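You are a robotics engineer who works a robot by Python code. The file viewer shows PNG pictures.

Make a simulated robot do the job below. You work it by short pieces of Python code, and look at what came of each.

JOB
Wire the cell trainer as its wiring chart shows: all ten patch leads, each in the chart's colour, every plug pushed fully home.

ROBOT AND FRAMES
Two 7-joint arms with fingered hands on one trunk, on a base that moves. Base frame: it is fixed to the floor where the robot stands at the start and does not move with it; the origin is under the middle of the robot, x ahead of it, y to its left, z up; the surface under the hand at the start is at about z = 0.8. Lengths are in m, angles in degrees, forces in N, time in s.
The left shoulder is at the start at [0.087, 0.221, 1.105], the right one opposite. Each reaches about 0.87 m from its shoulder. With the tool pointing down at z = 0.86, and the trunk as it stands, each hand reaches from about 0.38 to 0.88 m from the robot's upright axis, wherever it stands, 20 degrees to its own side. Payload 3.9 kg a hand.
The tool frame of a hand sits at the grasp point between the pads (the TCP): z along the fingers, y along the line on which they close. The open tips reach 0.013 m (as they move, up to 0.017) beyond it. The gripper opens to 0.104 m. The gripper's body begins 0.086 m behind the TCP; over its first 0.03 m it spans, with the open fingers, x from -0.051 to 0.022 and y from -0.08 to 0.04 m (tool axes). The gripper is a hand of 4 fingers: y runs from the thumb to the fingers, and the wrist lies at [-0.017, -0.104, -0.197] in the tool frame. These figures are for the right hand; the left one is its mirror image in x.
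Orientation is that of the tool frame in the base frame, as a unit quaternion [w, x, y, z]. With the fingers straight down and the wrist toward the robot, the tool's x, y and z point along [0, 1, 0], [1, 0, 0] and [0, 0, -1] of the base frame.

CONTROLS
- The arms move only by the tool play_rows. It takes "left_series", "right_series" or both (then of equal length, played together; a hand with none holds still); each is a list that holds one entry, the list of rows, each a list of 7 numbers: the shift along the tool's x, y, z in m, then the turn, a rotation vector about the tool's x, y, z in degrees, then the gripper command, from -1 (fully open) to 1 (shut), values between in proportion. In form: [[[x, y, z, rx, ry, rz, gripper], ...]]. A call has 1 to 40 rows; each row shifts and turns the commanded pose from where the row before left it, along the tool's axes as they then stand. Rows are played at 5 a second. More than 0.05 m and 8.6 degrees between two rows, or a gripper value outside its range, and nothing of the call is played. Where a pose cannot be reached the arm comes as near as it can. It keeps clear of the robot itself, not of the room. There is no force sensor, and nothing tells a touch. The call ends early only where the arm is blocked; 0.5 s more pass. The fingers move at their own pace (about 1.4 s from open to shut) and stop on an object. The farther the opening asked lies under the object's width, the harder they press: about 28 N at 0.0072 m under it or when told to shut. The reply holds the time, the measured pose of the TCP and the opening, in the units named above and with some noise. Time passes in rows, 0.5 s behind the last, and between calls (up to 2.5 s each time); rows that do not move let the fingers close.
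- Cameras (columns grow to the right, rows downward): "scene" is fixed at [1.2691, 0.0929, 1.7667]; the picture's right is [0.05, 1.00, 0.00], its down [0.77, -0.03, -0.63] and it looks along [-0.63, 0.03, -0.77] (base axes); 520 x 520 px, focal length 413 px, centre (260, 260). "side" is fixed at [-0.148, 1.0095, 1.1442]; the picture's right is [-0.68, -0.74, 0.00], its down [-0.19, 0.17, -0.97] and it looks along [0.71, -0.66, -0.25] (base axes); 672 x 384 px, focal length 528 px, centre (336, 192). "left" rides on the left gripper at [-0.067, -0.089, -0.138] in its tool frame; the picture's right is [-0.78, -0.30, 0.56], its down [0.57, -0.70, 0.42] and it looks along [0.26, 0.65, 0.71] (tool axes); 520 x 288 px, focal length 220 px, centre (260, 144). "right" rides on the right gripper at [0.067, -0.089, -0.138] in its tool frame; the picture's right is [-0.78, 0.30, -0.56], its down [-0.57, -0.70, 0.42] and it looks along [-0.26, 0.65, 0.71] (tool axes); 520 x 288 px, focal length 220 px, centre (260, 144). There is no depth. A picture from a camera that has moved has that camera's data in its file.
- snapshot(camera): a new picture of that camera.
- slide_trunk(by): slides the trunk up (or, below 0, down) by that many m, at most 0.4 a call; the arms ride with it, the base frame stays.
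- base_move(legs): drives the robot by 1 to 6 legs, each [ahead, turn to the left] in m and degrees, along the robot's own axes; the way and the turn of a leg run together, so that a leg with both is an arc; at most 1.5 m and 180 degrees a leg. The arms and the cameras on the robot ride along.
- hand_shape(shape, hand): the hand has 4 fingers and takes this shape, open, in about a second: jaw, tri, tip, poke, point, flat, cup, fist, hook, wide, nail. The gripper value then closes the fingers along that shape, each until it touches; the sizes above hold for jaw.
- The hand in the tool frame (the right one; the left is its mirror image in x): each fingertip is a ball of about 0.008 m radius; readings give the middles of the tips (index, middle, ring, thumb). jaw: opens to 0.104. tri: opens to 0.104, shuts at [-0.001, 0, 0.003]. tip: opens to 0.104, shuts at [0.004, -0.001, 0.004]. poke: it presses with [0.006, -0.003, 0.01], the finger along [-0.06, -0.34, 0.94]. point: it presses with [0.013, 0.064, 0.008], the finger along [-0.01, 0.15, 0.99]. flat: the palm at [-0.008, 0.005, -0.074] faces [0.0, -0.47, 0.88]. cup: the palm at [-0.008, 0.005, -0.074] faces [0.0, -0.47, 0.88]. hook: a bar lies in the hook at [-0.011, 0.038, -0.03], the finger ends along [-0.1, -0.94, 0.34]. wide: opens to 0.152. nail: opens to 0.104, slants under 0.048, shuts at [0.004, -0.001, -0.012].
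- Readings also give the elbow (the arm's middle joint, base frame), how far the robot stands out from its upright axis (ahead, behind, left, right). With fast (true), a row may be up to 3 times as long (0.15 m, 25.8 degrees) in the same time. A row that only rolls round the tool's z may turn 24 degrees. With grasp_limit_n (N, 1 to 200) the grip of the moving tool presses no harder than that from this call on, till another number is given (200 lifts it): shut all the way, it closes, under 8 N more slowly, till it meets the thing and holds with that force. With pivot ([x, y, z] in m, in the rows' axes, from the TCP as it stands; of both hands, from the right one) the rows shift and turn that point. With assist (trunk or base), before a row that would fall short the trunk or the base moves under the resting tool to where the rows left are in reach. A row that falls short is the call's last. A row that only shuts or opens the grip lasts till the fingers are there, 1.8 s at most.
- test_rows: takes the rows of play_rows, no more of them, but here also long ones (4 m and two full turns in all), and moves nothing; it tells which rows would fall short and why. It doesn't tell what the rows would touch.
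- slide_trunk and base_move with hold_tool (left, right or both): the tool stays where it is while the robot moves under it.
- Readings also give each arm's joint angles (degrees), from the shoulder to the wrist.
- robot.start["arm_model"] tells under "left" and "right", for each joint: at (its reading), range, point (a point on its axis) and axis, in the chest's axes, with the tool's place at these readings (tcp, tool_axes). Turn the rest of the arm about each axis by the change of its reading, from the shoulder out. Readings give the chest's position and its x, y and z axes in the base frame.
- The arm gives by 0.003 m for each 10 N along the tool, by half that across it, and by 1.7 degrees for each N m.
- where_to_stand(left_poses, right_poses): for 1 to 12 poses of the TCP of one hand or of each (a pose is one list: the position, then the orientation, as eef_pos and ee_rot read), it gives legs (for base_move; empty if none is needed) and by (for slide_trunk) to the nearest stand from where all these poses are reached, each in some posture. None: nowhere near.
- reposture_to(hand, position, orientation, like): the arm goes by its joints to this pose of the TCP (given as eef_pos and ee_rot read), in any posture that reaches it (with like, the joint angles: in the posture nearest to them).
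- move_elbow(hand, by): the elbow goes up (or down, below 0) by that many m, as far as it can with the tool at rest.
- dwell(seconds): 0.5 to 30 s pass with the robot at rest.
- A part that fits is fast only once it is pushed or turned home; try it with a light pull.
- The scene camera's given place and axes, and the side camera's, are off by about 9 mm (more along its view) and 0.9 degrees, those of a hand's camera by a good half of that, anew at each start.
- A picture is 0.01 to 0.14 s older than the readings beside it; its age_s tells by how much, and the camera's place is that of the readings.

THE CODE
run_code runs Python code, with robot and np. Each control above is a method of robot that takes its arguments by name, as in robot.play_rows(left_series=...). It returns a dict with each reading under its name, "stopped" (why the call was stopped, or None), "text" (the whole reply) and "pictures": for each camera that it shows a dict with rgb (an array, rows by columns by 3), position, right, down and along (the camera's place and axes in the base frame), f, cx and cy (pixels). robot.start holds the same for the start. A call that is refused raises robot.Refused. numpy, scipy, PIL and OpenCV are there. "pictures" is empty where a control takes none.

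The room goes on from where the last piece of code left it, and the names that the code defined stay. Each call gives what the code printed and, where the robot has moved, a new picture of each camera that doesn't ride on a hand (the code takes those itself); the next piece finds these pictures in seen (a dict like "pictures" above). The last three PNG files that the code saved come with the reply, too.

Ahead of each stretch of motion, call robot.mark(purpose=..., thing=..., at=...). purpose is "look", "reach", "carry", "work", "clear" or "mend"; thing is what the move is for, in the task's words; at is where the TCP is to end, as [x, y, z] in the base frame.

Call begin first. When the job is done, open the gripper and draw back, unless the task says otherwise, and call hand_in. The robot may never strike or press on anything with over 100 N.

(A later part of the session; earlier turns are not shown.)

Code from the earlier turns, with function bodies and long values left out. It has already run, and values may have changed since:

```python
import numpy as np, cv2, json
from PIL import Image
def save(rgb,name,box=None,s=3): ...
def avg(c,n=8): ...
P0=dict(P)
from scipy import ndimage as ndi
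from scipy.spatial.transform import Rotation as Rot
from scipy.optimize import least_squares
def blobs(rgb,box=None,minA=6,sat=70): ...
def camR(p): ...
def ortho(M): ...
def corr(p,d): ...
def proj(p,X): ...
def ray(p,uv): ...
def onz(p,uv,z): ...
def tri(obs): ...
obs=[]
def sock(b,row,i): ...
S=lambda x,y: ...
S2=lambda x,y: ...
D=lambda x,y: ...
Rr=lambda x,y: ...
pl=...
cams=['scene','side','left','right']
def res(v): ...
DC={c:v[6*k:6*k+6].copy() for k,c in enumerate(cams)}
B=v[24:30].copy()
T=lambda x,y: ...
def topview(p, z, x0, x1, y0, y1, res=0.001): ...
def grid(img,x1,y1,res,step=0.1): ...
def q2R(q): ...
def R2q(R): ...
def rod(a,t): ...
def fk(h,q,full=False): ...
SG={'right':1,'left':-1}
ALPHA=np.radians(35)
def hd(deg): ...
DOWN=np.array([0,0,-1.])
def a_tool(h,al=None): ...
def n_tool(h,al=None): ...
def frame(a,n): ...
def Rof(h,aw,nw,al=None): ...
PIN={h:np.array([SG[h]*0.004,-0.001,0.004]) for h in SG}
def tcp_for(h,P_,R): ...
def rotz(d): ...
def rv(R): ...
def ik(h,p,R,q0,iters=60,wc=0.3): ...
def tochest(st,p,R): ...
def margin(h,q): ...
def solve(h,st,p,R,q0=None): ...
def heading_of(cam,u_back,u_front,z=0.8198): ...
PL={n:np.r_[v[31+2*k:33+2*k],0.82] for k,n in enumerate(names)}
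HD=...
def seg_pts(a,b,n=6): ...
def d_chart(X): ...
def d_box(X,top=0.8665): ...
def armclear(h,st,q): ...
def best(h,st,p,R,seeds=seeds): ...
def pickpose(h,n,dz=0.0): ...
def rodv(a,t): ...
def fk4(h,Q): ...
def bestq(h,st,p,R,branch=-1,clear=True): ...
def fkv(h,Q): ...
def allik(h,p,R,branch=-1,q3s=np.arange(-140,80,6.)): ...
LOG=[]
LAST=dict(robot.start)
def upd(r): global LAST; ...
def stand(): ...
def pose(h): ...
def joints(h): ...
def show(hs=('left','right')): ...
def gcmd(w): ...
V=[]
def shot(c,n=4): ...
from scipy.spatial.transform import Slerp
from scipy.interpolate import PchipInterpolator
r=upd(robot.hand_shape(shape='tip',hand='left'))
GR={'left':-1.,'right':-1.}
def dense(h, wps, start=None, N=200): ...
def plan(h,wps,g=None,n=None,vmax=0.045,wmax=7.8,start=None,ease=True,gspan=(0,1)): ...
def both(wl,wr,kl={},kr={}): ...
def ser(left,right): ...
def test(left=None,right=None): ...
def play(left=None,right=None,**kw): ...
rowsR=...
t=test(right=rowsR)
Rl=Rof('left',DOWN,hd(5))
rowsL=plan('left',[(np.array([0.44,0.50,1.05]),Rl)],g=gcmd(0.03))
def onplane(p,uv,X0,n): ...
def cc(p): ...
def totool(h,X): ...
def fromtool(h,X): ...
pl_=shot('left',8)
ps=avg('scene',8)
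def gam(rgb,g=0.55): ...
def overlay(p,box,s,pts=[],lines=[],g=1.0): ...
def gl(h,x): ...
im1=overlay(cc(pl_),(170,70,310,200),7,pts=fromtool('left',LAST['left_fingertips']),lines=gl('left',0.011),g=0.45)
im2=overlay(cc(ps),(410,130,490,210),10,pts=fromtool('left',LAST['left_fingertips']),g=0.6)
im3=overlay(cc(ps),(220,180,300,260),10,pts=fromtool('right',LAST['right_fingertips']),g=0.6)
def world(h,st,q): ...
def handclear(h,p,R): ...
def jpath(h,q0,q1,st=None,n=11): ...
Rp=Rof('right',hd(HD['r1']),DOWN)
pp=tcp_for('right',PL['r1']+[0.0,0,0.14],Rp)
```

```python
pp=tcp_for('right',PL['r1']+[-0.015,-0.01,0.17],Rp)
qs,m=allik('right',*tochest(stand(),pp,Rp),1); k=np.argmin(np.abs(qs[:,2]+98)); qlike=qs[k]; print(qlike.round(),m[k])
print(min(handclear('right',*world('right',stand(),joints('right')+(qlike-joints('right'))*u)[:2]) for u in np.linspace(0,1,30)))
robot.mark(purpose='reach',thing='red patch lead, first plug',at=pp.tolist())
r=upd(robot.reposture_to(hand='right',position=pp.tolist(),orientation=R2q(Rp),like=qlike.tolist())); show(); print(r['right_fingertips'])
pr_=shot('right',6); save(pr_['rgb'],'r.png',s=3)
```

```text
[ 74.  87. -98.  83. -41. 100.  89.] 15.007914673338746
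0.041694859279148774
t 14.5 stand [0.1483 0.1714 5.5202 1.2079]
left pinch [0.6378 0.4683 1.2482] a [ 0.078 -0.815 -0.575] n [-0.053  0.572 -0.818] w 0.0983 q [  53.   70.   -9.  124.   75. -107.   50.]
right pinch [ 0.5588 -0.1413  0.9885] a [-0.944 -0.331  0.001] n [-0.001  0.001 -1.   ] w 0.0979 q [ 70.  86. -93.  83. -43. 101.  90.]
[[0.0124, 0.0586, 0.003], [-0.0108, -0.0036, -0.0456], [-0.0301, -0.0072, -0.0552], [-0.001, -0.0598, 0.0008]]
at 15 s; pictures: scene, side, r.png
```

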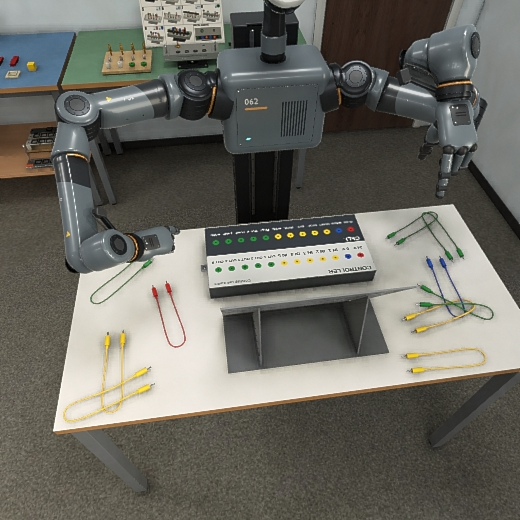

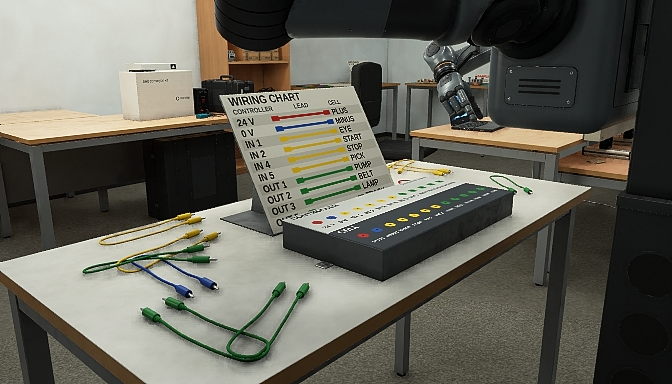

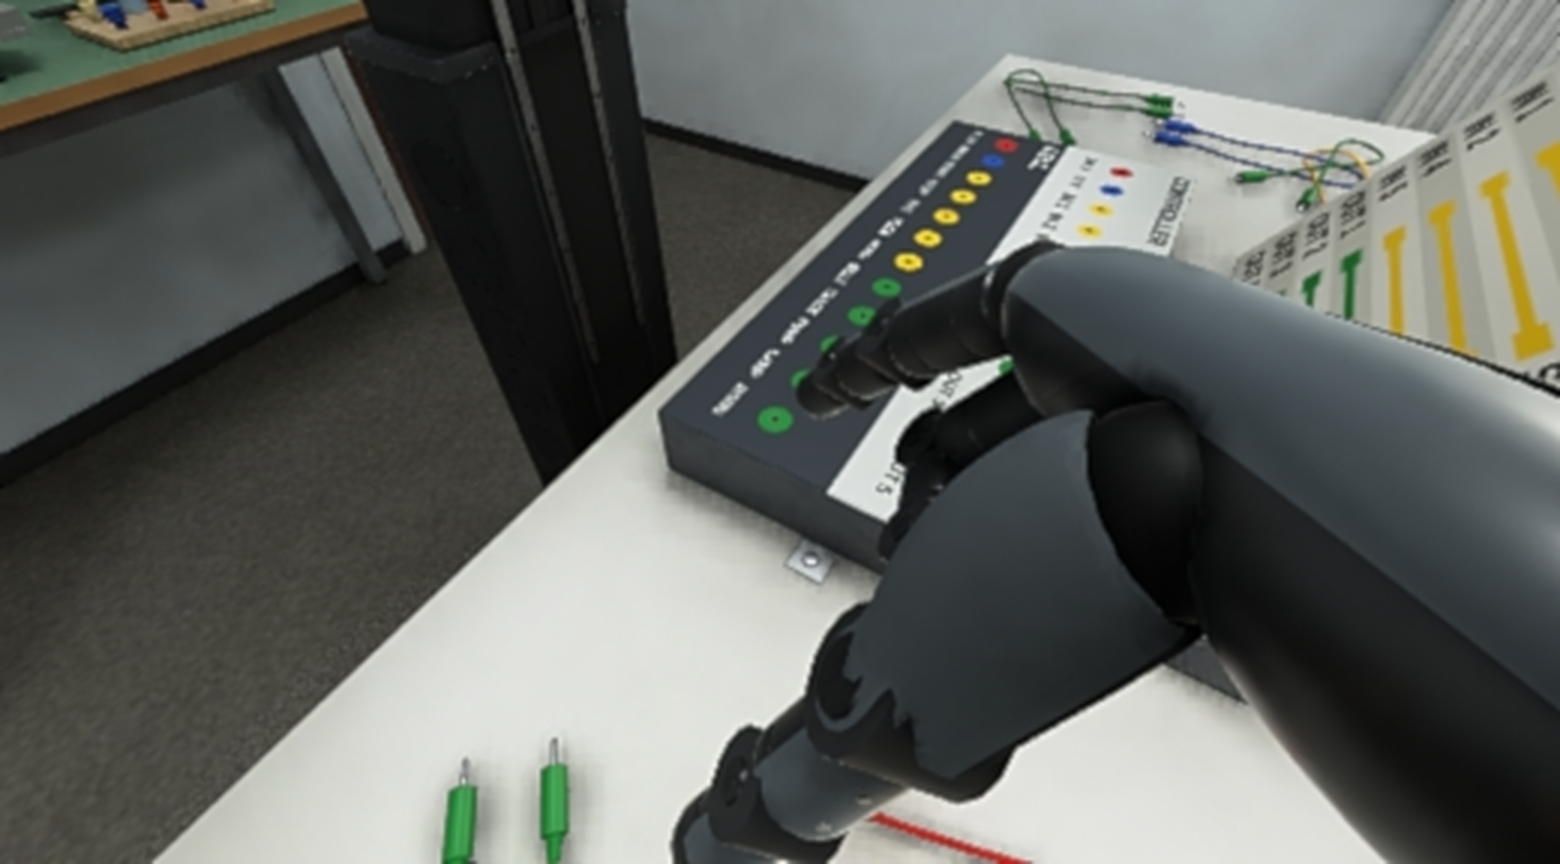

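```python
def sample(p,W):
    uv=proj(p,W)-0.5
    return cv2.remap(p['rgb'].astype(np.float32),uv[...,0].astype(np.float32),uv[...,1].astype(np.float32),cv2.INTER_LINEAR,borderValue=(0,0,0))
COLS=['r','b']+['y']*5+['g']*5
def cidx(rgb,c):
    r,g,b=rgb[...,0],rgb[...,1],rgb[...,2]
    return {'r':r-(g+b)/2,'b':b-(r+g)/2,'y':(r+g)/2-b,'g':g-(r+b)/2}[c]
gx,gy=np.meshgrid(np.arange(-16,16.1,.5),np.arange(-16,16.1,.5),indexing='ij'); gr=np.hypot(gx,gy)
def findsock(p,row,i,off=np.zeros(3)):
    X=sock(B,row,i)+off; c=(X-p['position'])@camR(p); H,Wd=p['rgb'].shape[:2]
    if c[2]<0.05: return None
    for it in range(6):
        W=X+np.stack([gx,gy,0*gx],-1)/1000; uv=proj(p,W[gr<12])
        if uv.min()<1 or uv[:,0].max()>Wd-1 or uv[:,1].max()>H-1: return None
        f=cidx(sample(p,W),COLS[i]); hi=np.percentile(f[(gr>4.5)&(gr<8)],70); lo=np.median(f[(gr>14)&(gr<16)])
        if hi-lo<18: return None
        w=np.clip(((f-lo)/(hi-lo)-0.2)/0.6,0,1)
        if it>1: w[gr<6]=1
        w[gr>15]=0
        X=X+np.array([(w*gx).sum(),(w*gy).sum(),0])/w.sum()/1000
    ar=np.sqrt(w.sum()*.25/np.pi); bad=np.abs(w-np.clip((ar-gr)/2+.5,0,1))[gr<15].mean()
    return proj(p,X),ar,bad,X
def detect(p,verbose=False,maxbad=0.075):
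    q=cc(p); out=[]
    for row in (0,1):
        for i in range(12):
            if (row,i) in USED: continue
            d=findsock(q,row,i)
            if d is None: continue
            ok=d[2]<maxbad and 9<d[1]<11.6 and np.linalg.norm(d[3]-sock(B,row,i))<0.01
            if verbose: print(row,i,d[0].round(1),round(d[1],1),round(d[2],3),((d[3]-sock(B,row,i))*1000).round(1),ok)
            if ok: out.append((row,i,d[0]))
    p['socks']=out; return out
USED=set()
for c in cams:
    P0[c]['cam']=c; P0[c]['t']=0
    V.append(P0[c])
for p in V:
    print(p['cam'],p['t'],len(detect(p,verbose=(p is pr_))))
im=topview(cc(pr_),0.8665,0.34,0.47,-0.04,0.46,0.00033); Image.fromarray(im).save('a.png')
```

```text
left 8.2 0
right 8.2 0
left 10.0 0
right 10.0 0
left 10.0 0
0 0 [373.8  57.5] 10.1 0.107 [ 3.5 -9.9  0. ] False
0 1 [370.5  63.5] 10.1 0.101 [ 3.5 -9.7  0. ] False
0 2 [367.  70.] 9.9 0.086 [ 3.5 -9.7  0. ] False
0 3 [363.2  77. ] 9.9 0.079 [ 3.4 -9.6  0. ] False
1 0 [335.4  48.4] 10.8 0.14 [ 3.5 -9.2  0. ] False
1 1 [331.   53.6] 10.7 0.12 [ 3.3 -9.1  0. ] False
1 2 [326.3  59.4] 10.5 0.109 [ 3.6 -9.3  0. ] False
1 3 [321.1  65.5] 10.5 0.1 [ 3.4 -9.2  0. ] False
1 4 [315.5  72.1] 10.5 0.097 [ 3.3 -9.1  0. ] False
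1 5 [309.3  79.4] 10.4 0.089 [ 3.1 -9.3  0. ] False
1 6 [302.9  87.3] 10.3 0.075 [ 3.4 -9.2  0. ] True
1 7 [295.5  95.8] 10.2 0.064 [ 3.  -9.2  0. ] True
1 8 [287.1 105.1] 9.8 0.081 [ 2.  -9.5  0. ] False
1 11 [258.4 139.8] 9.9 0.037 [ 2.7 -9.2  0. ] True
right 14.5 3
scene 0 24
side 0 0
left 0 13
right 0 2
at 15 s; pictures: a.png
```

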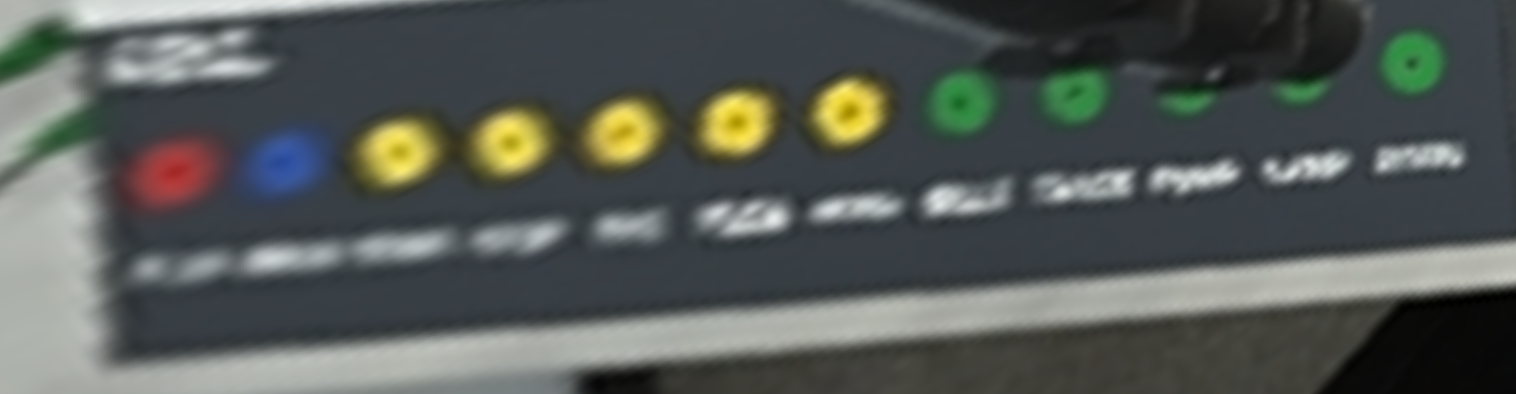

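```python
from scipy.spatial import ConvexHull
PR,PLEN,PINL,SRR,SRL=0.0058,0.028,0.014,0.0034,0.008
ang=np.linspace(0,2*np.pi,16,endpoint=False)
def cyl(c,a,s0,s1,r0,r1=None):
    r1=r0 if r1 is None else r1
    u=np.cross(a,[0.3,0.5,0.81]); u/=np.linalg.norm(u); w=np.cross(a,u); ring=np.outer(np.cos(ang),u)+np.outer(np.sin(ang),w)
    return np.vstack([c+a*s0+ring*r0,c+a*s1+ring*r1])
def sdist(p,X,pix):
    eq=ConvexHull(proj(p,X)).equations; return (pix@eq[:,:2].T+eq[:,2]).max(1)
def prep(p,c,a,col,rad=0.012,maskf=None):
    uv=proj(p,cyl(c,a,-PLEN/2-SRL,PLEN/2,PR+rad)); uv=np.vstack([uv,proj(p,c+a*(PLEN/2+rad))[None]]); H,Wd=p['rgb'].shape[:2]
    x0,y0=np.maximum(np.floor(uv.min(0)).astype(int)-2,0); x1,y1=np.minimum(np.ceil(uv.max(0)).astype(int)+2,[Wd,H])
    if x1-x0<4 or y1-y0<4: return None
    im=p['rgb'][y0:y1,x0:x1].astype(np.float32); ch=cidx(im,col)
    if col=='y': ch=np.minimum(im[...,0],im[...,1]*1.15)-im[...,2]
    if col=='r': ch=im[...,0]-np.maximum(im[...,1],im[...,2])
    if col=='g': ch=im[...,1]-np.maximum(im[...,0],im[...,2])
    if col=='b': ch=im[...,2]-np.maximum(im[...,0],im[...,1])
    bg=np.clip(np.percentile(ch,30),0,None); ch=ch-bg
    top=np.percentile(ch,99); mx=np.maximum(ndi.maximum_filter(ch,3),0.4*top)
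    o=np.clip((ch/mx-0.12)/0.76,0,1)
    xs,ys=np.meshgrid(np.arange(x0,x1)+.5,np.arange(y0,y1)+.5); pix=np.c_[xs.ravel(),ys.ravel()]
    dark=(im.max(2)<100)&(o<0.3)
    w=np.ones(len(pix))
    if maskf is not None: w*=maskf(pix)
    return dict(p=p,pix=pix,o=o.ravel(),dark=dark.ravel(),w=w,top=top)
def sockmask(p,col):
    def f(pix):
        d=np.c_[(pix-[p['cx'],p['cy']])/p['f'],np.ones(len(pix))]@camR(p).T
        X=p['position']+d*((B[2]-p['position'][2])/d[:,2])[:,None]; w=np.ones(len(pix))
        for row in (0,1):
            for i in range(12):
                if COLS[i]==col: w[np.linalg.norm((X-sock(B,row,i))[:,:2],axis=1)<0.0135]=0
        return w
    return f
def pres(d,c,a,soft,wd):
    p=d['p']; sb=sdist(p,cyl(c,a,-PLEN/2,PLEN/2,PR),d['pix']); ss=sdist(p,cyl(c,a,-PLEN/2-SRL,-PLEN/2,SRR*0.8,SRR),d['pix']); sc=sdist(p,cyl(c,a,-0.06,-PLEN/2,0.0017),d['pix'])
    m=1/(1+np.exp(np.clip(np.minimum(np.minimum(sb,ss),sc)/soft,-30,30))); r=m-d['o']
    return r*d['w']*np.where(d['dark'],wd,1)
def fitplug(views,col,f,x0,prior=None,rad=0.012,wd=0.35,masks=None,softs=(1.5,0.7,0.35)):
    x=np.array(x0,float)
    for soft in softs:
        c,a=f(x); ds=[prep(p,c,a,col,rad if soft>1 else 0.006,None if masks is None else masks[k]) for k,p in enumerate(views)]; ds=[d for d in ds if d is not None and d['top']>15]
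        def rr(x):
            c,a=f(x); r=[pres(d,c,a,soft,wd) for d in ds]
            if prior is not None: r.append(prior(x))
            return np.concatenate(r)
        so=least_squares(rr,x,diff_step=None,x_scale=1.0,jac=lambda x:np.stack([(rr(x+0.05*e)-rr(x-0.05*e))/0.1 for e in np.eye(len(x))],1),max_nfev=15); x=so.x
    return x,f(x)
def fit_table(views,col,X0,h0,z=None,**kw):
    z=ZP if z is None else z
    x,(c,a)=fitplug(views,col,lambda x:(np.array([X0[0]+x[0]/1000,X0[1]+x[1]/1000,z]),hd(h0+x[2]*2)),[0,0,0],**kw); return c,h0+x[2]*2
def drawplug(p,c,a,s=8,half=0.04,g=0.8,extra=[],lines=[],size=400,outline=True):
    uv=proj(p,c); rpx=max(int(half*p['f']/((c-p['position'])@p['along'])),12); s=size/(2*rpx)
    box=(int(uv[0])-rpx,int(uv[1])-rpx,int(uv[0])+rpx,int(uv[1])+rpx)
    im=np.array(Image.fromarray(gam(p['rgb'],g)).crop(box).resize((size,size),Image.BICUBIC))
    F=lambda X:((proj(p,X)-box[:2])*s-0.5)
    if outline:
      for X in (cyl(c,a,-PLEN/2,PLEN/2,PR),cyl(c,a,PLEN/2,PLEN/2+PINL,0.002)):
        q=F(X); q=q[ConvexHull(q).vertices]; cv2.polylines(im,[(q*8).astype(np.int32)],True,(0,255,255),1,cv2.LINE_AA,3)
    for X in extra: cv2.drawMarker(im,tuple(int(round(t)) for t in F(X)),(255,0,255),cv2.MARKER_CROSS,9,1)
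    for L in lines: cv2.polylines(im,[(F(np.array(L))*8).astype(np.int32)],False,(255,0,255),1,cv2.LINE_AA,3)
    drawplug.box=box; drawplug.s=s
    return im
def tile(ims,name,cols=4):
    ims=list(ims)
    while len(ims)%cols and len(ims)>cols: ims.append(np.zeros_like(ims[0]))
    Image.fromarray(np.vstack([np.hstack(ims[i:i+cols]) for i in range(0,len(ims),cols)])).save(name)
ZP=0.8198
vw={(p['cam'],p['t']):p for p in V}
for p in V: p.setdefault('pts',{})
ims=[]
def addplug(p,n,off=(0,0,0),draw=True):
    q=cc(p); c,h_=fit_table([q],n[0],PL[n]+off,HD[n]); p['pts'][n]=proj(q,c)
    if draw: ims.append(drawplug(q,c,hd(h_),size=200,half=0.035))
    return c,h_
for n in HD: addplug(P0['scene'],n,draw=False)
for n in ['gA1','gA2','gB1','gB2','b1','b2','gC1','gC2','yA1','yA2','yB1','yB2']: addplug(P0['side'],n,draw=n in('gC1','b1','gA1','yB1'))
for n in ['r1','r2','yC1','yC2','yD1','yD2']: print(n,addplug(P0['right'],n))
for n in ['gD1','gD2']: print(n,addplug(pr_,n,off=(0.003,-0.008,0)))
for n in ['yA1','yA2','yB1','yB2','gC1','gC2']: print(n,addplug(vw[('left',8.2)],n))
tile(ims,'a.png',6)
```

```text
r1 (array([ 0.5725, -0.132 ,  0.8198]), np.float64(-160.4831086777697))
r2 (array([ 0.5856, -0.1688,  0.8198]), np.float64(-160.35007978060062))
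yC1 (array([ 0.7308, -0.2343,  0.8198]), np.float64(-172.85436596598274))
yC2 (array([ 0.7354, -0.2728,  0.8198]), np.float64(-173.6432952758422))
yD1 (array([ 0.8236, -0.1757,  0.8198]), np.float64(121.84927251960501))
yD2 (array([ 0.8656, -0.1644,  0.8198]), np.float64(116.28692151022334))
gD1 (array([ 0.4821, -0.2115,  0.8198]), np.float64(138.9562375694553))
gD2 (array([ 0.4566, -0.2413,  0.8198]), np.float64(138.84500829337452))
yA1 (array([0.7006, 0.5345, 0.8198]), np.float64(-70.27326520674637))
yA2 (array([0.7401, 0.5526, 0.8198]), np.float64(-74.35336669788803))
yB1 (array([0.8142, 0.5082, 0.8198]), np.float64(-84.3182878684337))
yB2 (array([0.8533, 0.5109, 0.8198]), np.float64(-84.56999239092148))
gC1 (array([0.6119, 0.6069, 0.8198]), np.float64(-132.9026170691964))
gC2 (array([0.6639, 0.5889, 0.8198]), np.float64(-93.38711769220697))
at 15 s; pictures: a.png
```

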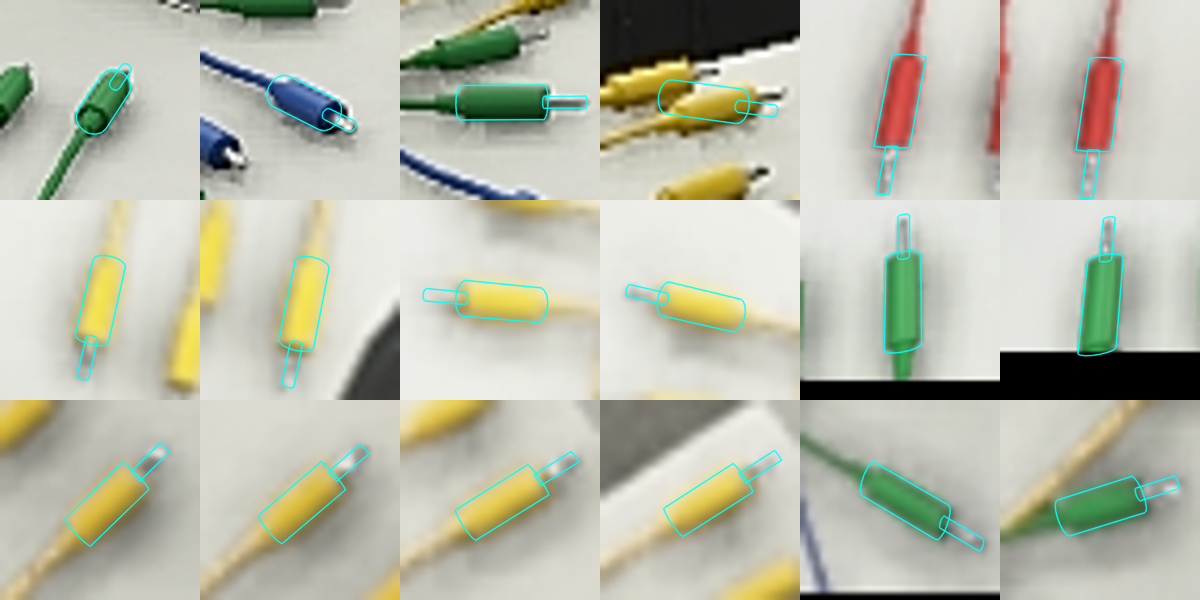

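```python
for n in ['yB1','yB2','gC2','yA1']: P0['side']['pts'][n]=np.array(dict(pl[n])['side'])
P0['side']['socks']=[(r_,i,np.array(uv)) for c,r_,i,uv in obs if c=='side']
P0['right']['socks']=[(r_,i,np.array(uv)) for c,r_,i,uv in obs if c=='right']
detect(pr_,maxbad=0.145); pr_['socks']=[s for s in pr_['socks'] if (s[0],s[1])!=(1,8)]; print(len(pr_['socks']))
P0['side']['pts'].update(cTL=np.array(T(78,100)),cTR=np.array(T(615,66)))
P0['right']['pts'].update(cTR=np.array((213.5,7)),cBR=np.array(Rr(648,200)),bolt=np.array(Rr(432,757)))
P0['left']['pts'].update(cBR=np.array((240+878/5,90+105/5)))
vw[('left',8.2)]['pts'].update(cTL=np.array((308,138)))
vw[('right',8.2)]['pts'].update(cTR=np.array((266.5,206.5)))
pr_['pts'].update(bolt=np.array((811/3,560/3)))
P0['scene']['pts'].update(bolt=np.array(S2(955,229)))
FREE={'cTL':np.array([0.7762,0.4458,1.075]),'cTR':np.array([0.8119,0.0348,1.0726]),'cBR':np.array([0.6655,0.0219,0.817]),'bolt':np.array([0.505,-0.035,0.82])}
def BA(verbose=True):
    global B,ZP
    use=[p for p in V if p.get('socks') or p.get('pts')]
    pn=sorted({n for p in use for n in p.get('pts',{}) if n in PL}); fn=sorted(FREE)
    x0=np.r_[np.concatenate([DC[c] for c in cams]),B,ZP,np.concatenate([PL[n][:2] for n in pn]),np.concatenate([FREE[n] for n in fn])]
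    def parts(x):
        b=x[24:30]; W={n:np.r_[x[31+2*k:33+2*k],x[30]] for k,n in enumerate(pn)}; o=31+2*len(pn); W.update({n:x[o+3*k:o+3*k+3] for k,n in enumerate(fn)})
        G=np.array([[sock(b,r_,i) for i in range(12)] for r_ in (0,1)]); out=[]
        for p in use:
            k=cams.index(p['cam']); q=corr(p,x[6*k:6*k+6]); rs=np.zeros(0); rp=np.zeros(0)
            if p.get('socks'): rs=(proj(q,np.array([G[s[0],s[1]] for s in p['socks']]))-np.array([s[2] for s in p['socks']])).ravel()
            ns=[n for n in p.get('pts',{}) if n in W]
            if ns: rp=((proj(q,np.array([W[n] for n in ns]))-np.array([p['pts'][n] for n in ns]))*np.array([[1 if n in PL else .5] for n in ns])).ravel()
            out.append((rs,rp))
        return out,W
    def rr(x):
        out,W=parts(x); r=[np.r_[a/0.25,b/0.35] for a,b in out]
        for k in range(4):
            s=1 if k<2 else .55; r.append(np.r_[x[6*k:6*k+3]/(0.007*s),x[6*k+3:6*k+6]/np.radians(0.6*s)])
        return np.concatenate(r)
    so=least_squares(rr,x0,loss='soft_l1',f_scale=2,x_scale='jac'); x=so.x; sd=np.sqrt(np.diag(np.linalg.inv(so.jac.T@so.jac)))
    for k,c in enumerate(cams): DC[c]=x[6*k:6*k+6].copy()
    B=x[24:30].copy(); ZP=x[30]; out,W=parts(x)
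    for n in pn: PL[n]=W[n]
    for n in fn: FREE[n]=W[n]
    for k,c in enumerate(cams): print(c,(DC[c][:3]*1000).round(1),np.degrees(DC[c][3:]).round(2),'sd',(sd[6*k:6*k+3]*1000).round(1))
    print('B',B,'sd',sd[24:28],'ZP',round(ZP,4),round(sd[30],4))
    if verbose: print([(p['cam'],p['t'],len(a)//2,float(np.sqrt(np.mean(a**2)).round(2)) if len(a) else None,float(np.sqrt(np.mean(b**2)).round(2)) if len(b) else None) for p,(a,b) in zip(use,out)])
BA(); print(PL['r1'],PL['r2'])
```

```text
8
scene [ -8.5   4.  -26.5] [ 0.41  0.6  -0.06] sd [3.3 3.3 3.4]
side [  4.4  -0.6 -25.3] [0.05 0.42 0.2 ] sd [3.4 2.9 3.3]
left [-1.5  2.1  0.2] [-0.28  0.26 -0.02] sd [2.4 1.8 1.8]
right [-2.3 -2.3  8.2] [-0.24 -0.31  0.52] sd [1.6 2.2 1.8]
B [0.4807 0.2148 0.8568 0.0898 0.0382 0.1056] sd [0.0011 0.0012 0.0027 0.0023] ZP 0.8088 0.0028
[('left', 8.2, 0, None, 0.17), ('right', 8.2, 0, None, 0.21), ('right', 14.5, 8, 0.04, 0.05), ('scene', 0, 24, 0.07, 0.27), ('side', 0, 23, 0.16, 0.27), ('left', 0, 13, 0.05, 0.11), ('right', 0, 3, 0.06, 0.1)]
[ 0.5757 -0.1372  0.8088] [ 0.589  -0.1749  0.8088]
at 15 s; pictures: none, as the robot has not moved
```

```python
HD['r1']=-160.5
Rp=Rof('right',hd(HD['r1']),DOWN)
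tgt=PL['r1']+[0,0,0.002]-Rp[:,2]*0.055
rows=plan('right',[(tgt,Rp)],g=gcmd(0.034),n=6); test(right=rows)
robot.mark(purpose='reach',thing='red patch lead, first plug',at=tcp_for('right',PL['r1'],Rp).tolist())
r=play(right=rows); show(['right']); print(tgt,r['right_fingertips'])
p=shot('right',6); print(len(detect(p,maxbad=0.145)))
q=cc(p); im=overlay(q,(0,0,520,288),3,pts=list(fromtool('right',r['right_fingertips']))+[PL['r1'],PL['r2'],PL['gD1'],PL['gD2']]+[sock(B,a,i) for a in (0,1) for i in range(12)],g=0.8); Image.fromarray(im).save('r.png')
```

```text
TEST: every row is in reach
right fingertips at the last pose, as now bent (base frame): [[0.579, -0.073, 0.863], [0.644, -0.115, 0.89], [0.664, -0.112, 0.885], [0.629, -0.181, 0.858]]
NOTE: ["right joints allow a turn about the tool's z of: [80.0, -50.0]"]
t 16.2 stand [0.1476 0.1715 5.5202 1.2095]
right pinch [ 0.6052 -0.1281  0.8551] a [-0.943 -0.332 -0.001] n [ 0.     0.002 -1.   ] w 0.0382 q [ 62.  64. -97.  57. -42.  96.  80.]
[ 0.6054 -0.1267  0.8559] [[0.0093, 0.023, 0.0042], [-0.0112, -0.0038, -0.0462], [-0.0301, -0.0072, -0.0552], [0.0002, -0.028, 0.0033]]
19
at 16 s; pictures: scene, side, r.png
```

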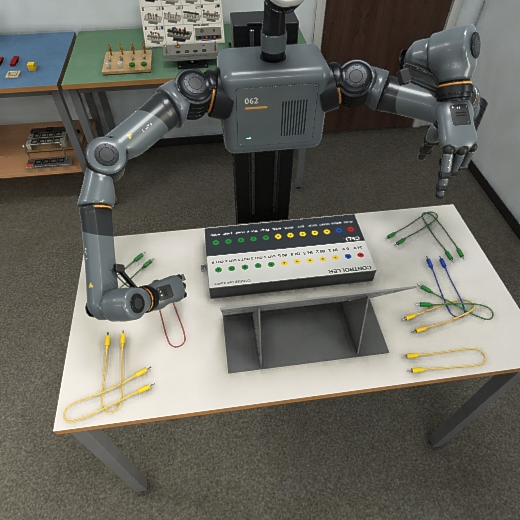

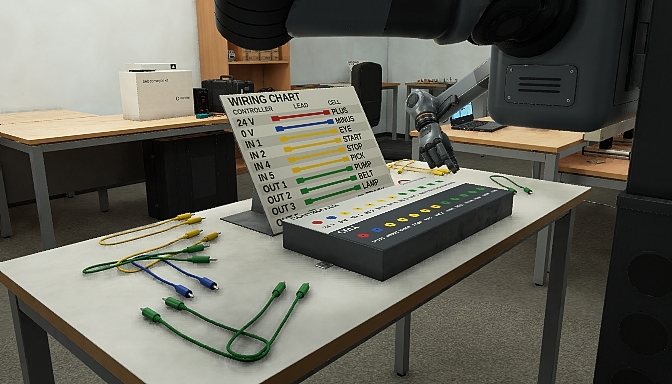

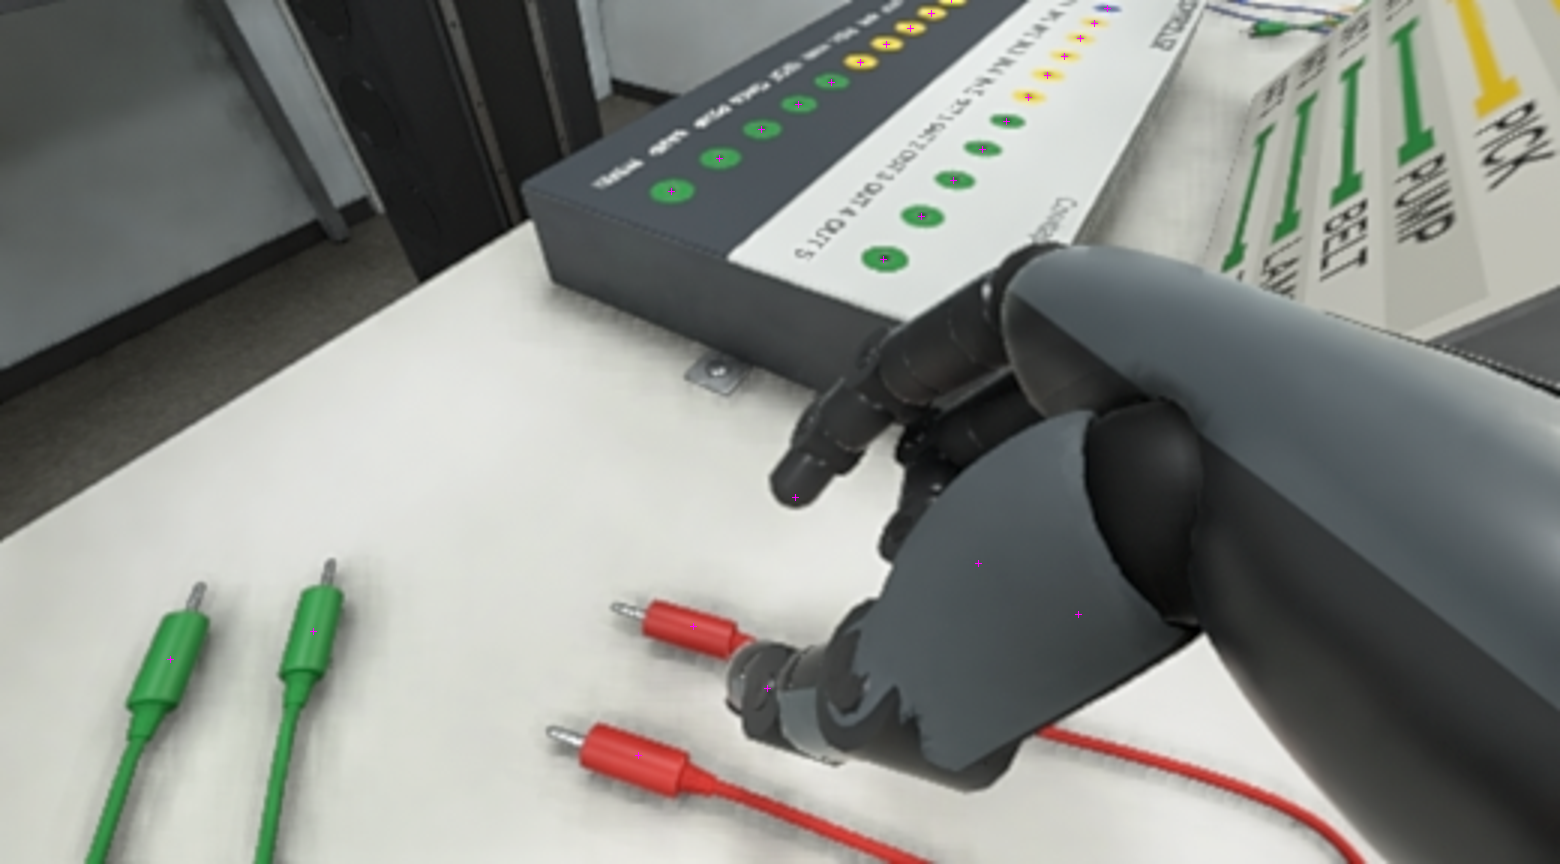

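```python
ims=[]
for n in ['r1','r2','gD1','gD2']: print(n,addplug(p,n))
p['pts']['bolt']=np.array((716/3,370/3))
detect(pr_,maxbad=0.145); pr_['socks']=[s for s in pr_['socks'] if (s[0],s[1])!=(1,8)]
BA(); print(PL['r1'],PL['r2'])
ALPHA=np.radians(42)
PIN={h:np.array([SG[h]*0.004,-0.0013,0.0038]) for h in SG}
def e_tool(h):
    e=np.array([SG[h]*0.264,0.964,0.029]); return e/np.linalg.norm(e)
def xz(h):
    e=e_tool(h); z=np.array([0,0,1.])-e*e[2]; z/=np.linalg.norm(z); return SG[h]*np.cross(e,z),z
def a_tool(h,al=None):
    al=ALPHA if al is None else al; x,z=xz(h); return np.cos(al)*x+np.sin(al)*z
def n_tool(h,al=None):
    al=ALPHA if al is None else al; x,z=xz(h); return -np.sin(al)*x+np.cos(al)*z
print(a_tool('right'),n_tool('right'),a_tool('left'))
F_=np.stack([a_tool('right'),e_tool('right'),n_tool('right')])
for nm,X in [('cam',[0.067,-0.089,-0.138]),('wrist',[-0.017,-0.104,-0.197]),('ringPIP',[-0.032,0.033,-0.045]),('idxMCP',[0.014,0.05,-0.087])]: print(nm,F_@(np.array(X)-PIN['right']))
tile([cv2.resize(i,(300,300)) for i in ims],'a.png')
# camera mount from readings
for h in SG:
    for pv in V:
        if pv['cam']==h:
            L=[l for l in LOG if l['clock']==pv['t']] or [robot.start]; l=L[-1]; R=q2R(l[h+'_ee_rot'])
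            print(h,pv['t'],R.T@(pv['position']-l[h+'_eef_pos']),np.degrees(rv(R.T@ortho(camR(pv)))).round(2))
```

```text
Traceback (most recent call last):
  File "code22", line 3, in <module>
    for n in ['r1','r2','gD1','gD2']: print(n,addplug(p,n))
                                              ~~~~~~~^^^^^
  File "code19", line 75, in addplug
    q=cc(p); c,h_=fit_table([q],n[0],PL[n]+off,HD[n]); p['pts'][n]=proj(q,c)
                                                       ~^^^^^^^
KeyError: 'pts'
at 16 s; pictures: none, as the robot has not moved
```

```python
def shot(c,n=5):
    p=avg(c,n); p['cam']=c; p['t']=LAST['clock']; p['pts']={}; V.append(p); return p
p['pts']={}
ims=[]
for n in ['r1','r2','gD1','gD2']: print(n,addplug(p,n))
p['pts']['bolt']=np.array((716/3,370/3))
detect(pr_,maxbad=0.145); pr_['socks']=[s for s in pr_['socks'] if (s[0],s[1])!=(1,8)]
BA(); print(PL['r1'],PL['r2'])
ALPHA=np.radians(42)
PIN={h:np.array([SG[h]*0.004,-0.0013,0.0038]) for h in SG}
def e_tool(h):
    e=np.array([SG[h]*0.264,0.964,0.029]); return e/np.linalg.norm(e)
def xz(h):
    e=e_tool(h); z=np.array([0,0,1.])-e*e[2]; z/=np.linalg.norm(z); return SG[h]*np.cross(e,z),z
def a_tool(h,al=None):
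    al=ALPHA if al is None else al; x,z=xz(h); return np.cos(al)*x+np.sin(al)*z
def n_tool(h,al=None):
    al=ALPHA if al is None else al; x,z=xz(h); return -np.sin(al)*x+np.cos(al)*z
print(a_tool('right'),n_tool('right'),a_tool('left'))
F_=np.stack([a_tool('right'),e_tool('right'),n_tool('right')])
for nm,X in [('cam',[0.067,-0.089,-0.138]),('wrist',[-0.017,-0.104,-0.197]),('ringPIP',[-0.032,0.033,-0.045]),('idxMCP',[0.014,0.05,-0.087])]: print(nm,F_@(np.array(X)-PIN['right']))
tile([cv2.resize(i,(300,300)) for i in ims],'a.png')
for h in SG:
    for pv in V:
        if pv['cam']==h:
            L=[l for l in LOG if l['clock']==pv['t']] or [robot.start]; l=L[-1]; R=q2R(l[h+'_ee_rot'])
            print(h,pv['t'],R.T@(pv['position']-l[h+'_eef_pos']),np.degrees(rv(R.T@ortho(camR(pv)))).round(2))
```

```text
r1 (array([ 0.5758, -0.1384,  0.8088]), np.float64(-159.9503216320889))
r2 (array([ 0.5894, -0.1762,  0.8088]), np.float64(-160.59984819286004))
gD1 (array([ 0.4815, -0.2098,  0.8088]), np.float64(138.71891574045074))
gD2 (array([ 0.4552, -0.2403,  0.8088]), np.float64(138.83671594668584))
scene [ -7.8   3.4 -26.4] [ 0.37  0.55 -0.04] sd [3.  3.2 2.8]
side [  4.9  -1.  -24.3] [0.03 0.4  0.17] sd [2.9 2.7 2.1]
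left [-1.4  1.6  0.9] [-0.3   0.3  -0.03] sd [2.4 1.6 1.7]
right [-3.2 -2.9  8.5] [-0.34 -0.18  0.47] sd [1.1 2.  1.7]
B [0.4811 0.2145 0.8568 0.0899 0.0382 0.1055] sd [0.001  0.0009 0.0026 0.0021] ZP 0.8086 0.0026
[('left', 8.2, 0, None, 0.18), ('right', 8.2, 0, None, 0.22), ('right', 14.5, 13, 0.06, 0.21), ('scene', 0, 24, 0.07, 0.28), ('side', 0, 23, 0.16, 0.27), ('left', 0, 13, 0.06, 0.09), ('right', 0, 3, 0.13, 0.17), ('right', 16.2, 19, 0.09, 0.17)]
[ 0.5754 -0.1381  0.8086] [ 0.5888 -0.176   0.8086]
[ 0.7116 -0.215   0.6688] [-0.6511  0.156   0.7428] [-0.7116 -0.215   0.6688]
cam [-0.0312 -0.072  -0.16  ]
wrist [-0.1272 -0.1104 -0.1515]
ringPIP [-0.0656  0.0221 -0.0075]
idxMCP [-0.0646  0.0495 -0.066 ]
right 8.2 [ 0.0675 -0.0901 -0.1374] [-35.99  46.9  139.66]
right 10.0 [ 0.0648 -0.0897 -0.1402] [-35.94  47.05 139.74]
right 14.5 [ 0.0703 -0.0892 -0.1372] [-35.9   46.96 139.88]
right 0 [ 0.0661 -0.0885 -0.1372] [-35.97  46.95 139.79]
right 16.2 [ 0.0694 -0.0894 -0.1382] [-35.88  47.16 139.93]
left 8.2 [-0.0657 -0.0879 -0.1386] [ -35.78  -46.93 -139.9 ]
left 10.0 [-0.0663 -0.0882 -0.1368] [ -35.9   -46.96 -139.93]
left 10.0 [-0.0663 -0.0882 -0.1368] [ -35.9   -46.96 -139.93]
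left 0 [-0.0659 -0.0893 -0.138 ] [ -35.87  -46.97 -139.97]
at 16 s; pictures: a.png
```

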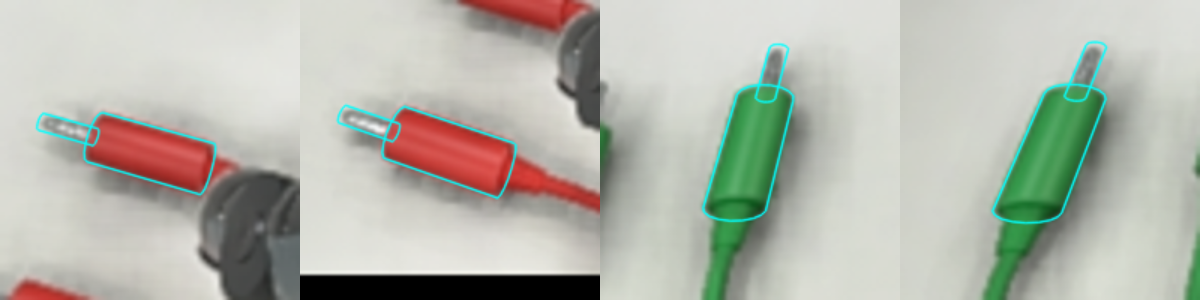

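```python
PR=0.0056
MOUNT={h:(np.array([SG[h]*0.067,-0.089,-0.138]),Rot.from_rotvec(np.radians([-35.9,SG[h]*46.98,SG[h]*139.87])).as_matrix()) for h in SG}
def toolof(pv,h=None):
    h=h or pv['cam']; R=ortho(camR(pv))@MOUNT[h][1].T; return pv['position']-R@MOUNT[h][0],R
_pc={}
def pose(h):
    key=(h,len(LOG))
    if key not in _pc: _pc[key]=toolof(robot.snapshot(camera=h)['pictures'][h],h)
    return _pc[key]
def pinch(h): p,R=pose(h); return p+R@PIN[h]
HD['r1']=-160.2
Rp=Rof('right',hd(HD['r1']),DOWN)
G1=PL['r1']-hd(HD['r1'])*0.003; G1[2]=ZP+0.003
print(pinch('right'))
rows=plan('right',[(G1+[0,0,0.018]-hd(HD['r1'])*0.008,Rp),(G1,Rp)],g=gcmd(0.024),n=6); test(right=rows)
r=play(right=rows); show(['right']); print(G1,r['right_fingertips'])
p=shot('right'); q=cc(p)
tile([drawplug(q,PL['r1'],hd(HD['r1']),half=0.05,size=700,g=0.6,extra=list(fromtool('right',r['right_fingertips']))),drawplug(cc(shot('scene')),PL['r1'],hd(HD['r1']),half=0.09,size=700,g=0.7)],'a.png')
```

```text
[ 0.6037 -0.1291  0.8569]
TEST: every row is in reach
right fingertips at the last pose, as now bent (base frame): [[0.572, -0.111, 0.811], [0.623, -0.128, 0.84], [0.643, -0.129, 0.834], [0.586, -0.161, 0.814]]
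NOTE: ["right joints allow a turn about the tool's z of: [60.0, -40.0]"]
t 17.9 stand [0.1476 0.1715 5.5202 1.2095]
right pinch [ 0.5784 -0.1363  0.812 ] a [-0.939 -0.344 -0.002] n [ 0.002  0.002 -1.   ] w 0.023 q [ 57.  64. -99.  58. -42.  88.  92.]
[ 0.5782 -0.1371  0.8116] [[0.0078, 0.0133, 0.002], [-0.0107, -0.0043, -0.0467], [-0.0301, -0.0074, -0.0554], [0.0003, -0.0141, 0.0013]]
at 18 s; pictures: scene, side, a.png
```

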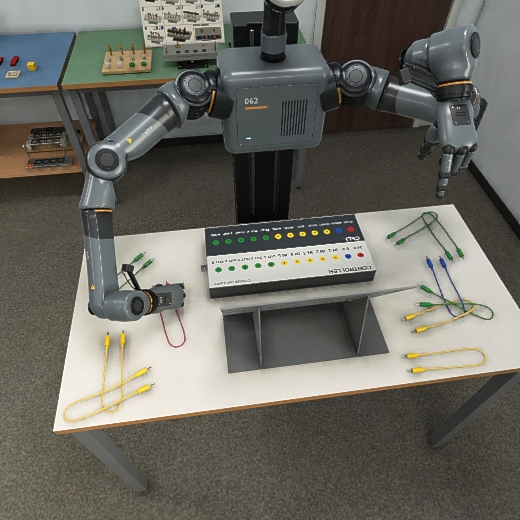

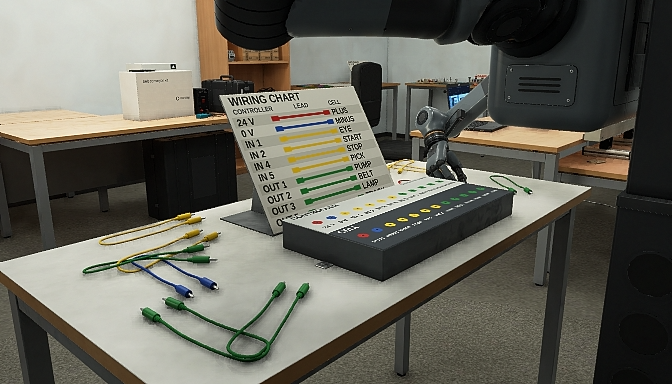

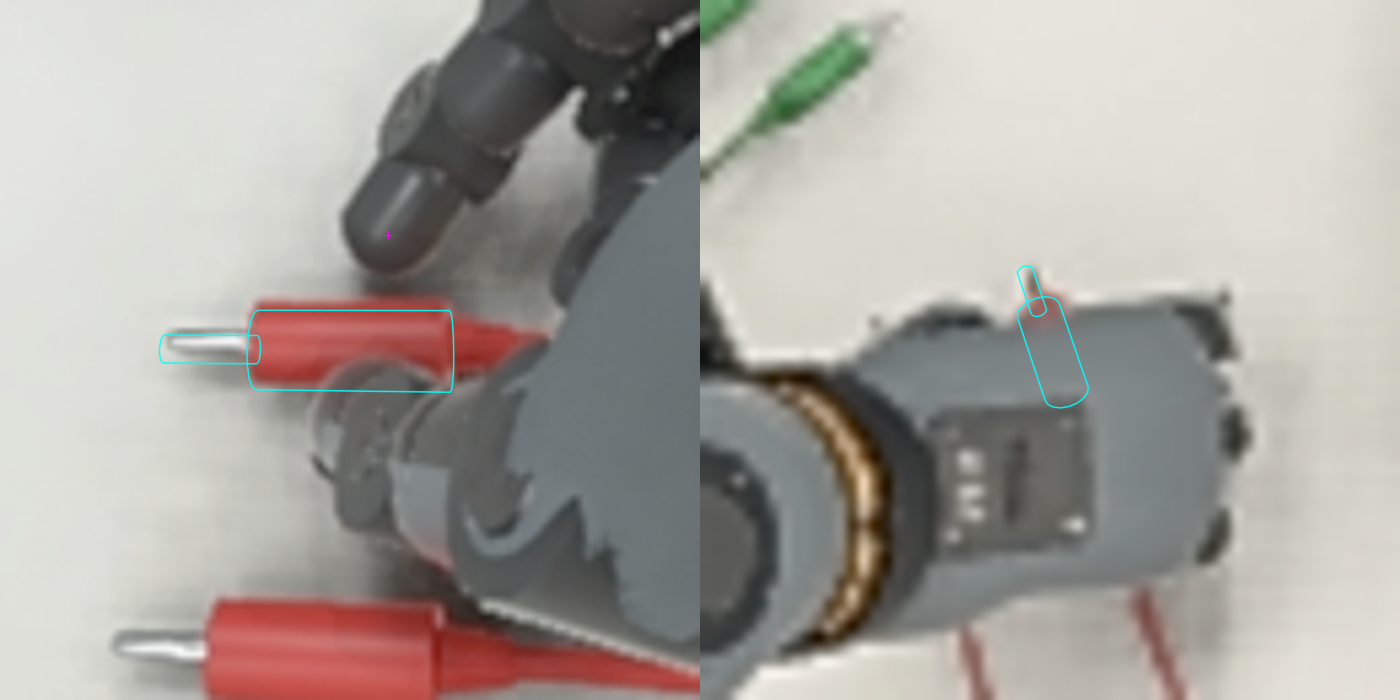

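```python
p2=shot('right',8); q=cc(p2); print(toolof(p2)[0]-toolof(p)[0])
for n in ['r1','r2','gD1','gD2']:
    c,h_=fit_table([q],n[0],PL[n],HD[n]); print(n,((c-PL[n])*1000).round(1),round(h_,1))
print(len(detect(p2,maxbad=0.2,verbose=True)))
im=overlay(q,(190,130,350,260),8,pts=list(fromtool('right',r['right_fingertips']))+[PL['r1'],PL['r2']],g=0.5); Image.fromarray(im).save('a.png')
print(np.abs(p2['rgb'].astype(int)-p['rgb'])[130:260,190:350].max())
```

```text
[ 0.  0. -0.]
r1 [-0.5  1.4  0. ] -160.0
r2 [-0.1  0.6  0. ] -160.1
gD1 [0.2 0.4 0. ] 139.3
gD2 [0.4 0.4 0. ] 139.3
0 10 [298.3   9. ] 9.3 0.031 [-0.7  0.7  0. ] True
0 11 [289.4  28.4] 9.0 0.018 [-0.7  0.8  0. ] True
1 10 [210.1   9.6] 9.9 0.05 [-0.3 -0.2  0. ] True
1 11 [195.2  26.4] 9.9 0.04 [-0.3  0.   0. ] True
4
2
at 18 s; pictures: a.png
```

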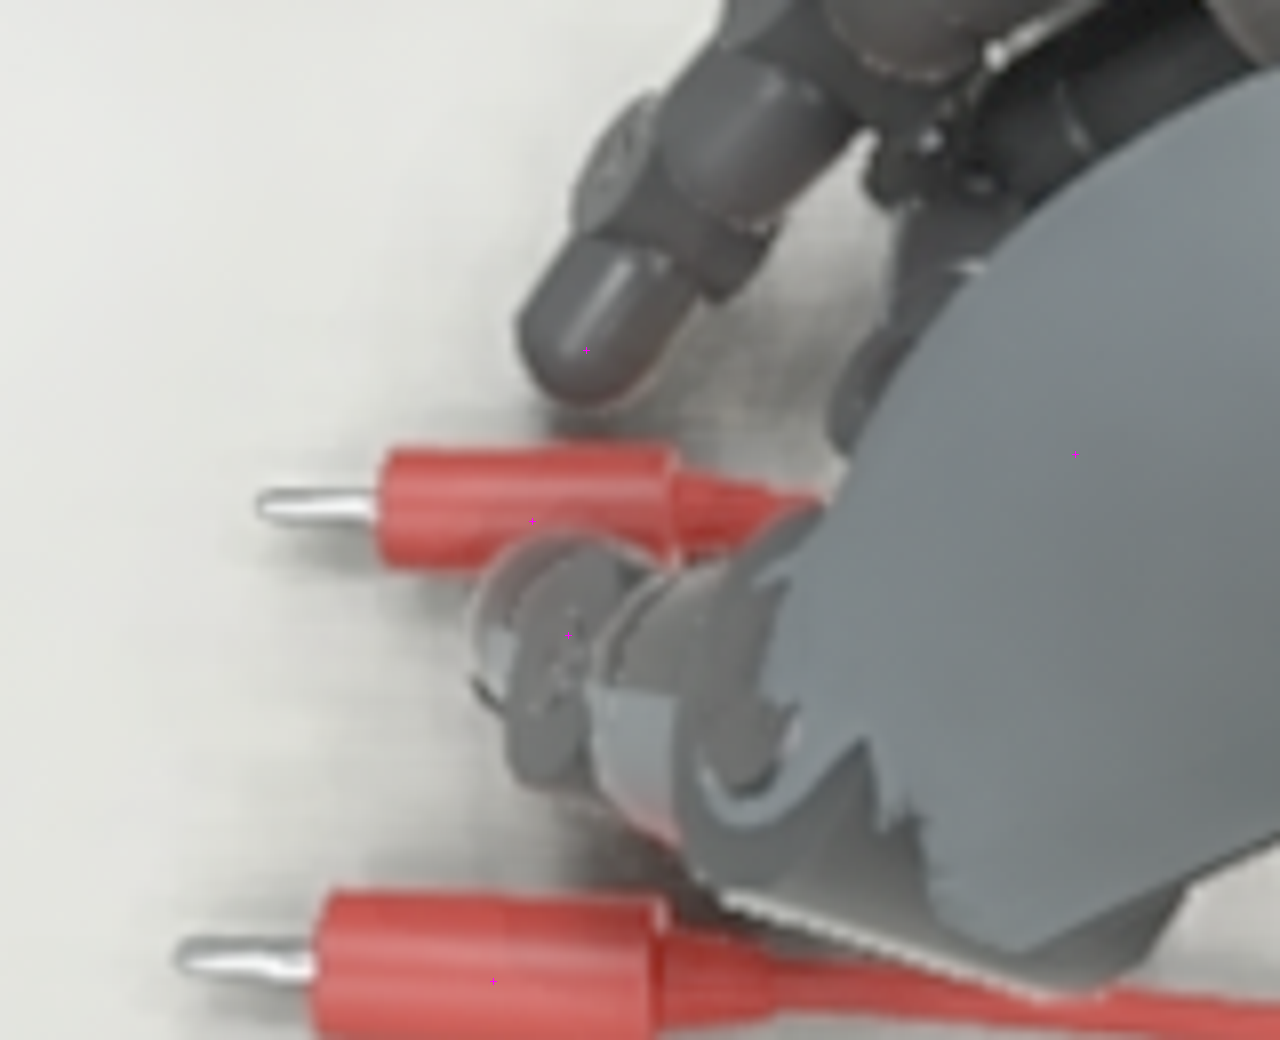

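```python
robot.mark(purpose='carry',thing='red patch lead, first plug',at=(tcp_for('right',G1+[0,0,0.04],Rp)).tolist())
r=play(right=[[0,0,0,0,0,0,1.0]]); print(r['right_width'],r['right_fingertips'])
pa=shot('right')
rows=plan('right',[(pinch('right')+[0,0,0.04],pose('right')[1])],n=4)
r=play(right=rows); show(['right']); print(r['right_fingertips'])
pb=shot('right')
Image.fromarray(np.hstack([overlay(cc(x),(200,140,330,250),6,g=0.5,pts=list(toolof(x)[0]+np.array(r['right_fingertips'])@toolof(x)[1].T)) for x in (pa,pb)])).save('a.png')
```

```text
NOTE: ["right joints allow a turn about the tool's z of: [60.0, -40.0]"]
0.0044 [[0.0063, -0.0086, -0.0032], [-0.0115, -0.0034, -0.0512], [-0.0302, -0.0071, -0.0593], [-0.0042, 0.0053, -0.0036]]
NOTE: ["right joints allow a turn about the tool's z of: [60.0, -40.0]"]
t 20.9 stand [0.1479 0.1713 5.5145 1.2069]
right pinch [ 0.5792 -0.1351  0.8513] a [-0.94  -0.341 -0.004] n [ 0.004  0.001 -1.   ] w 0.0 q [  62.   70. -101.   65.  -41.   89.   95.]
[[0.0057, -0.0108, -0.0019], [-0.0109, 0.0004, -0.0517], [-0.0297, -0.0072, -0.0615], [-0.0048, 0.0063, -0.0028]]
at 21 s; pictures: scene, side, a.png
```

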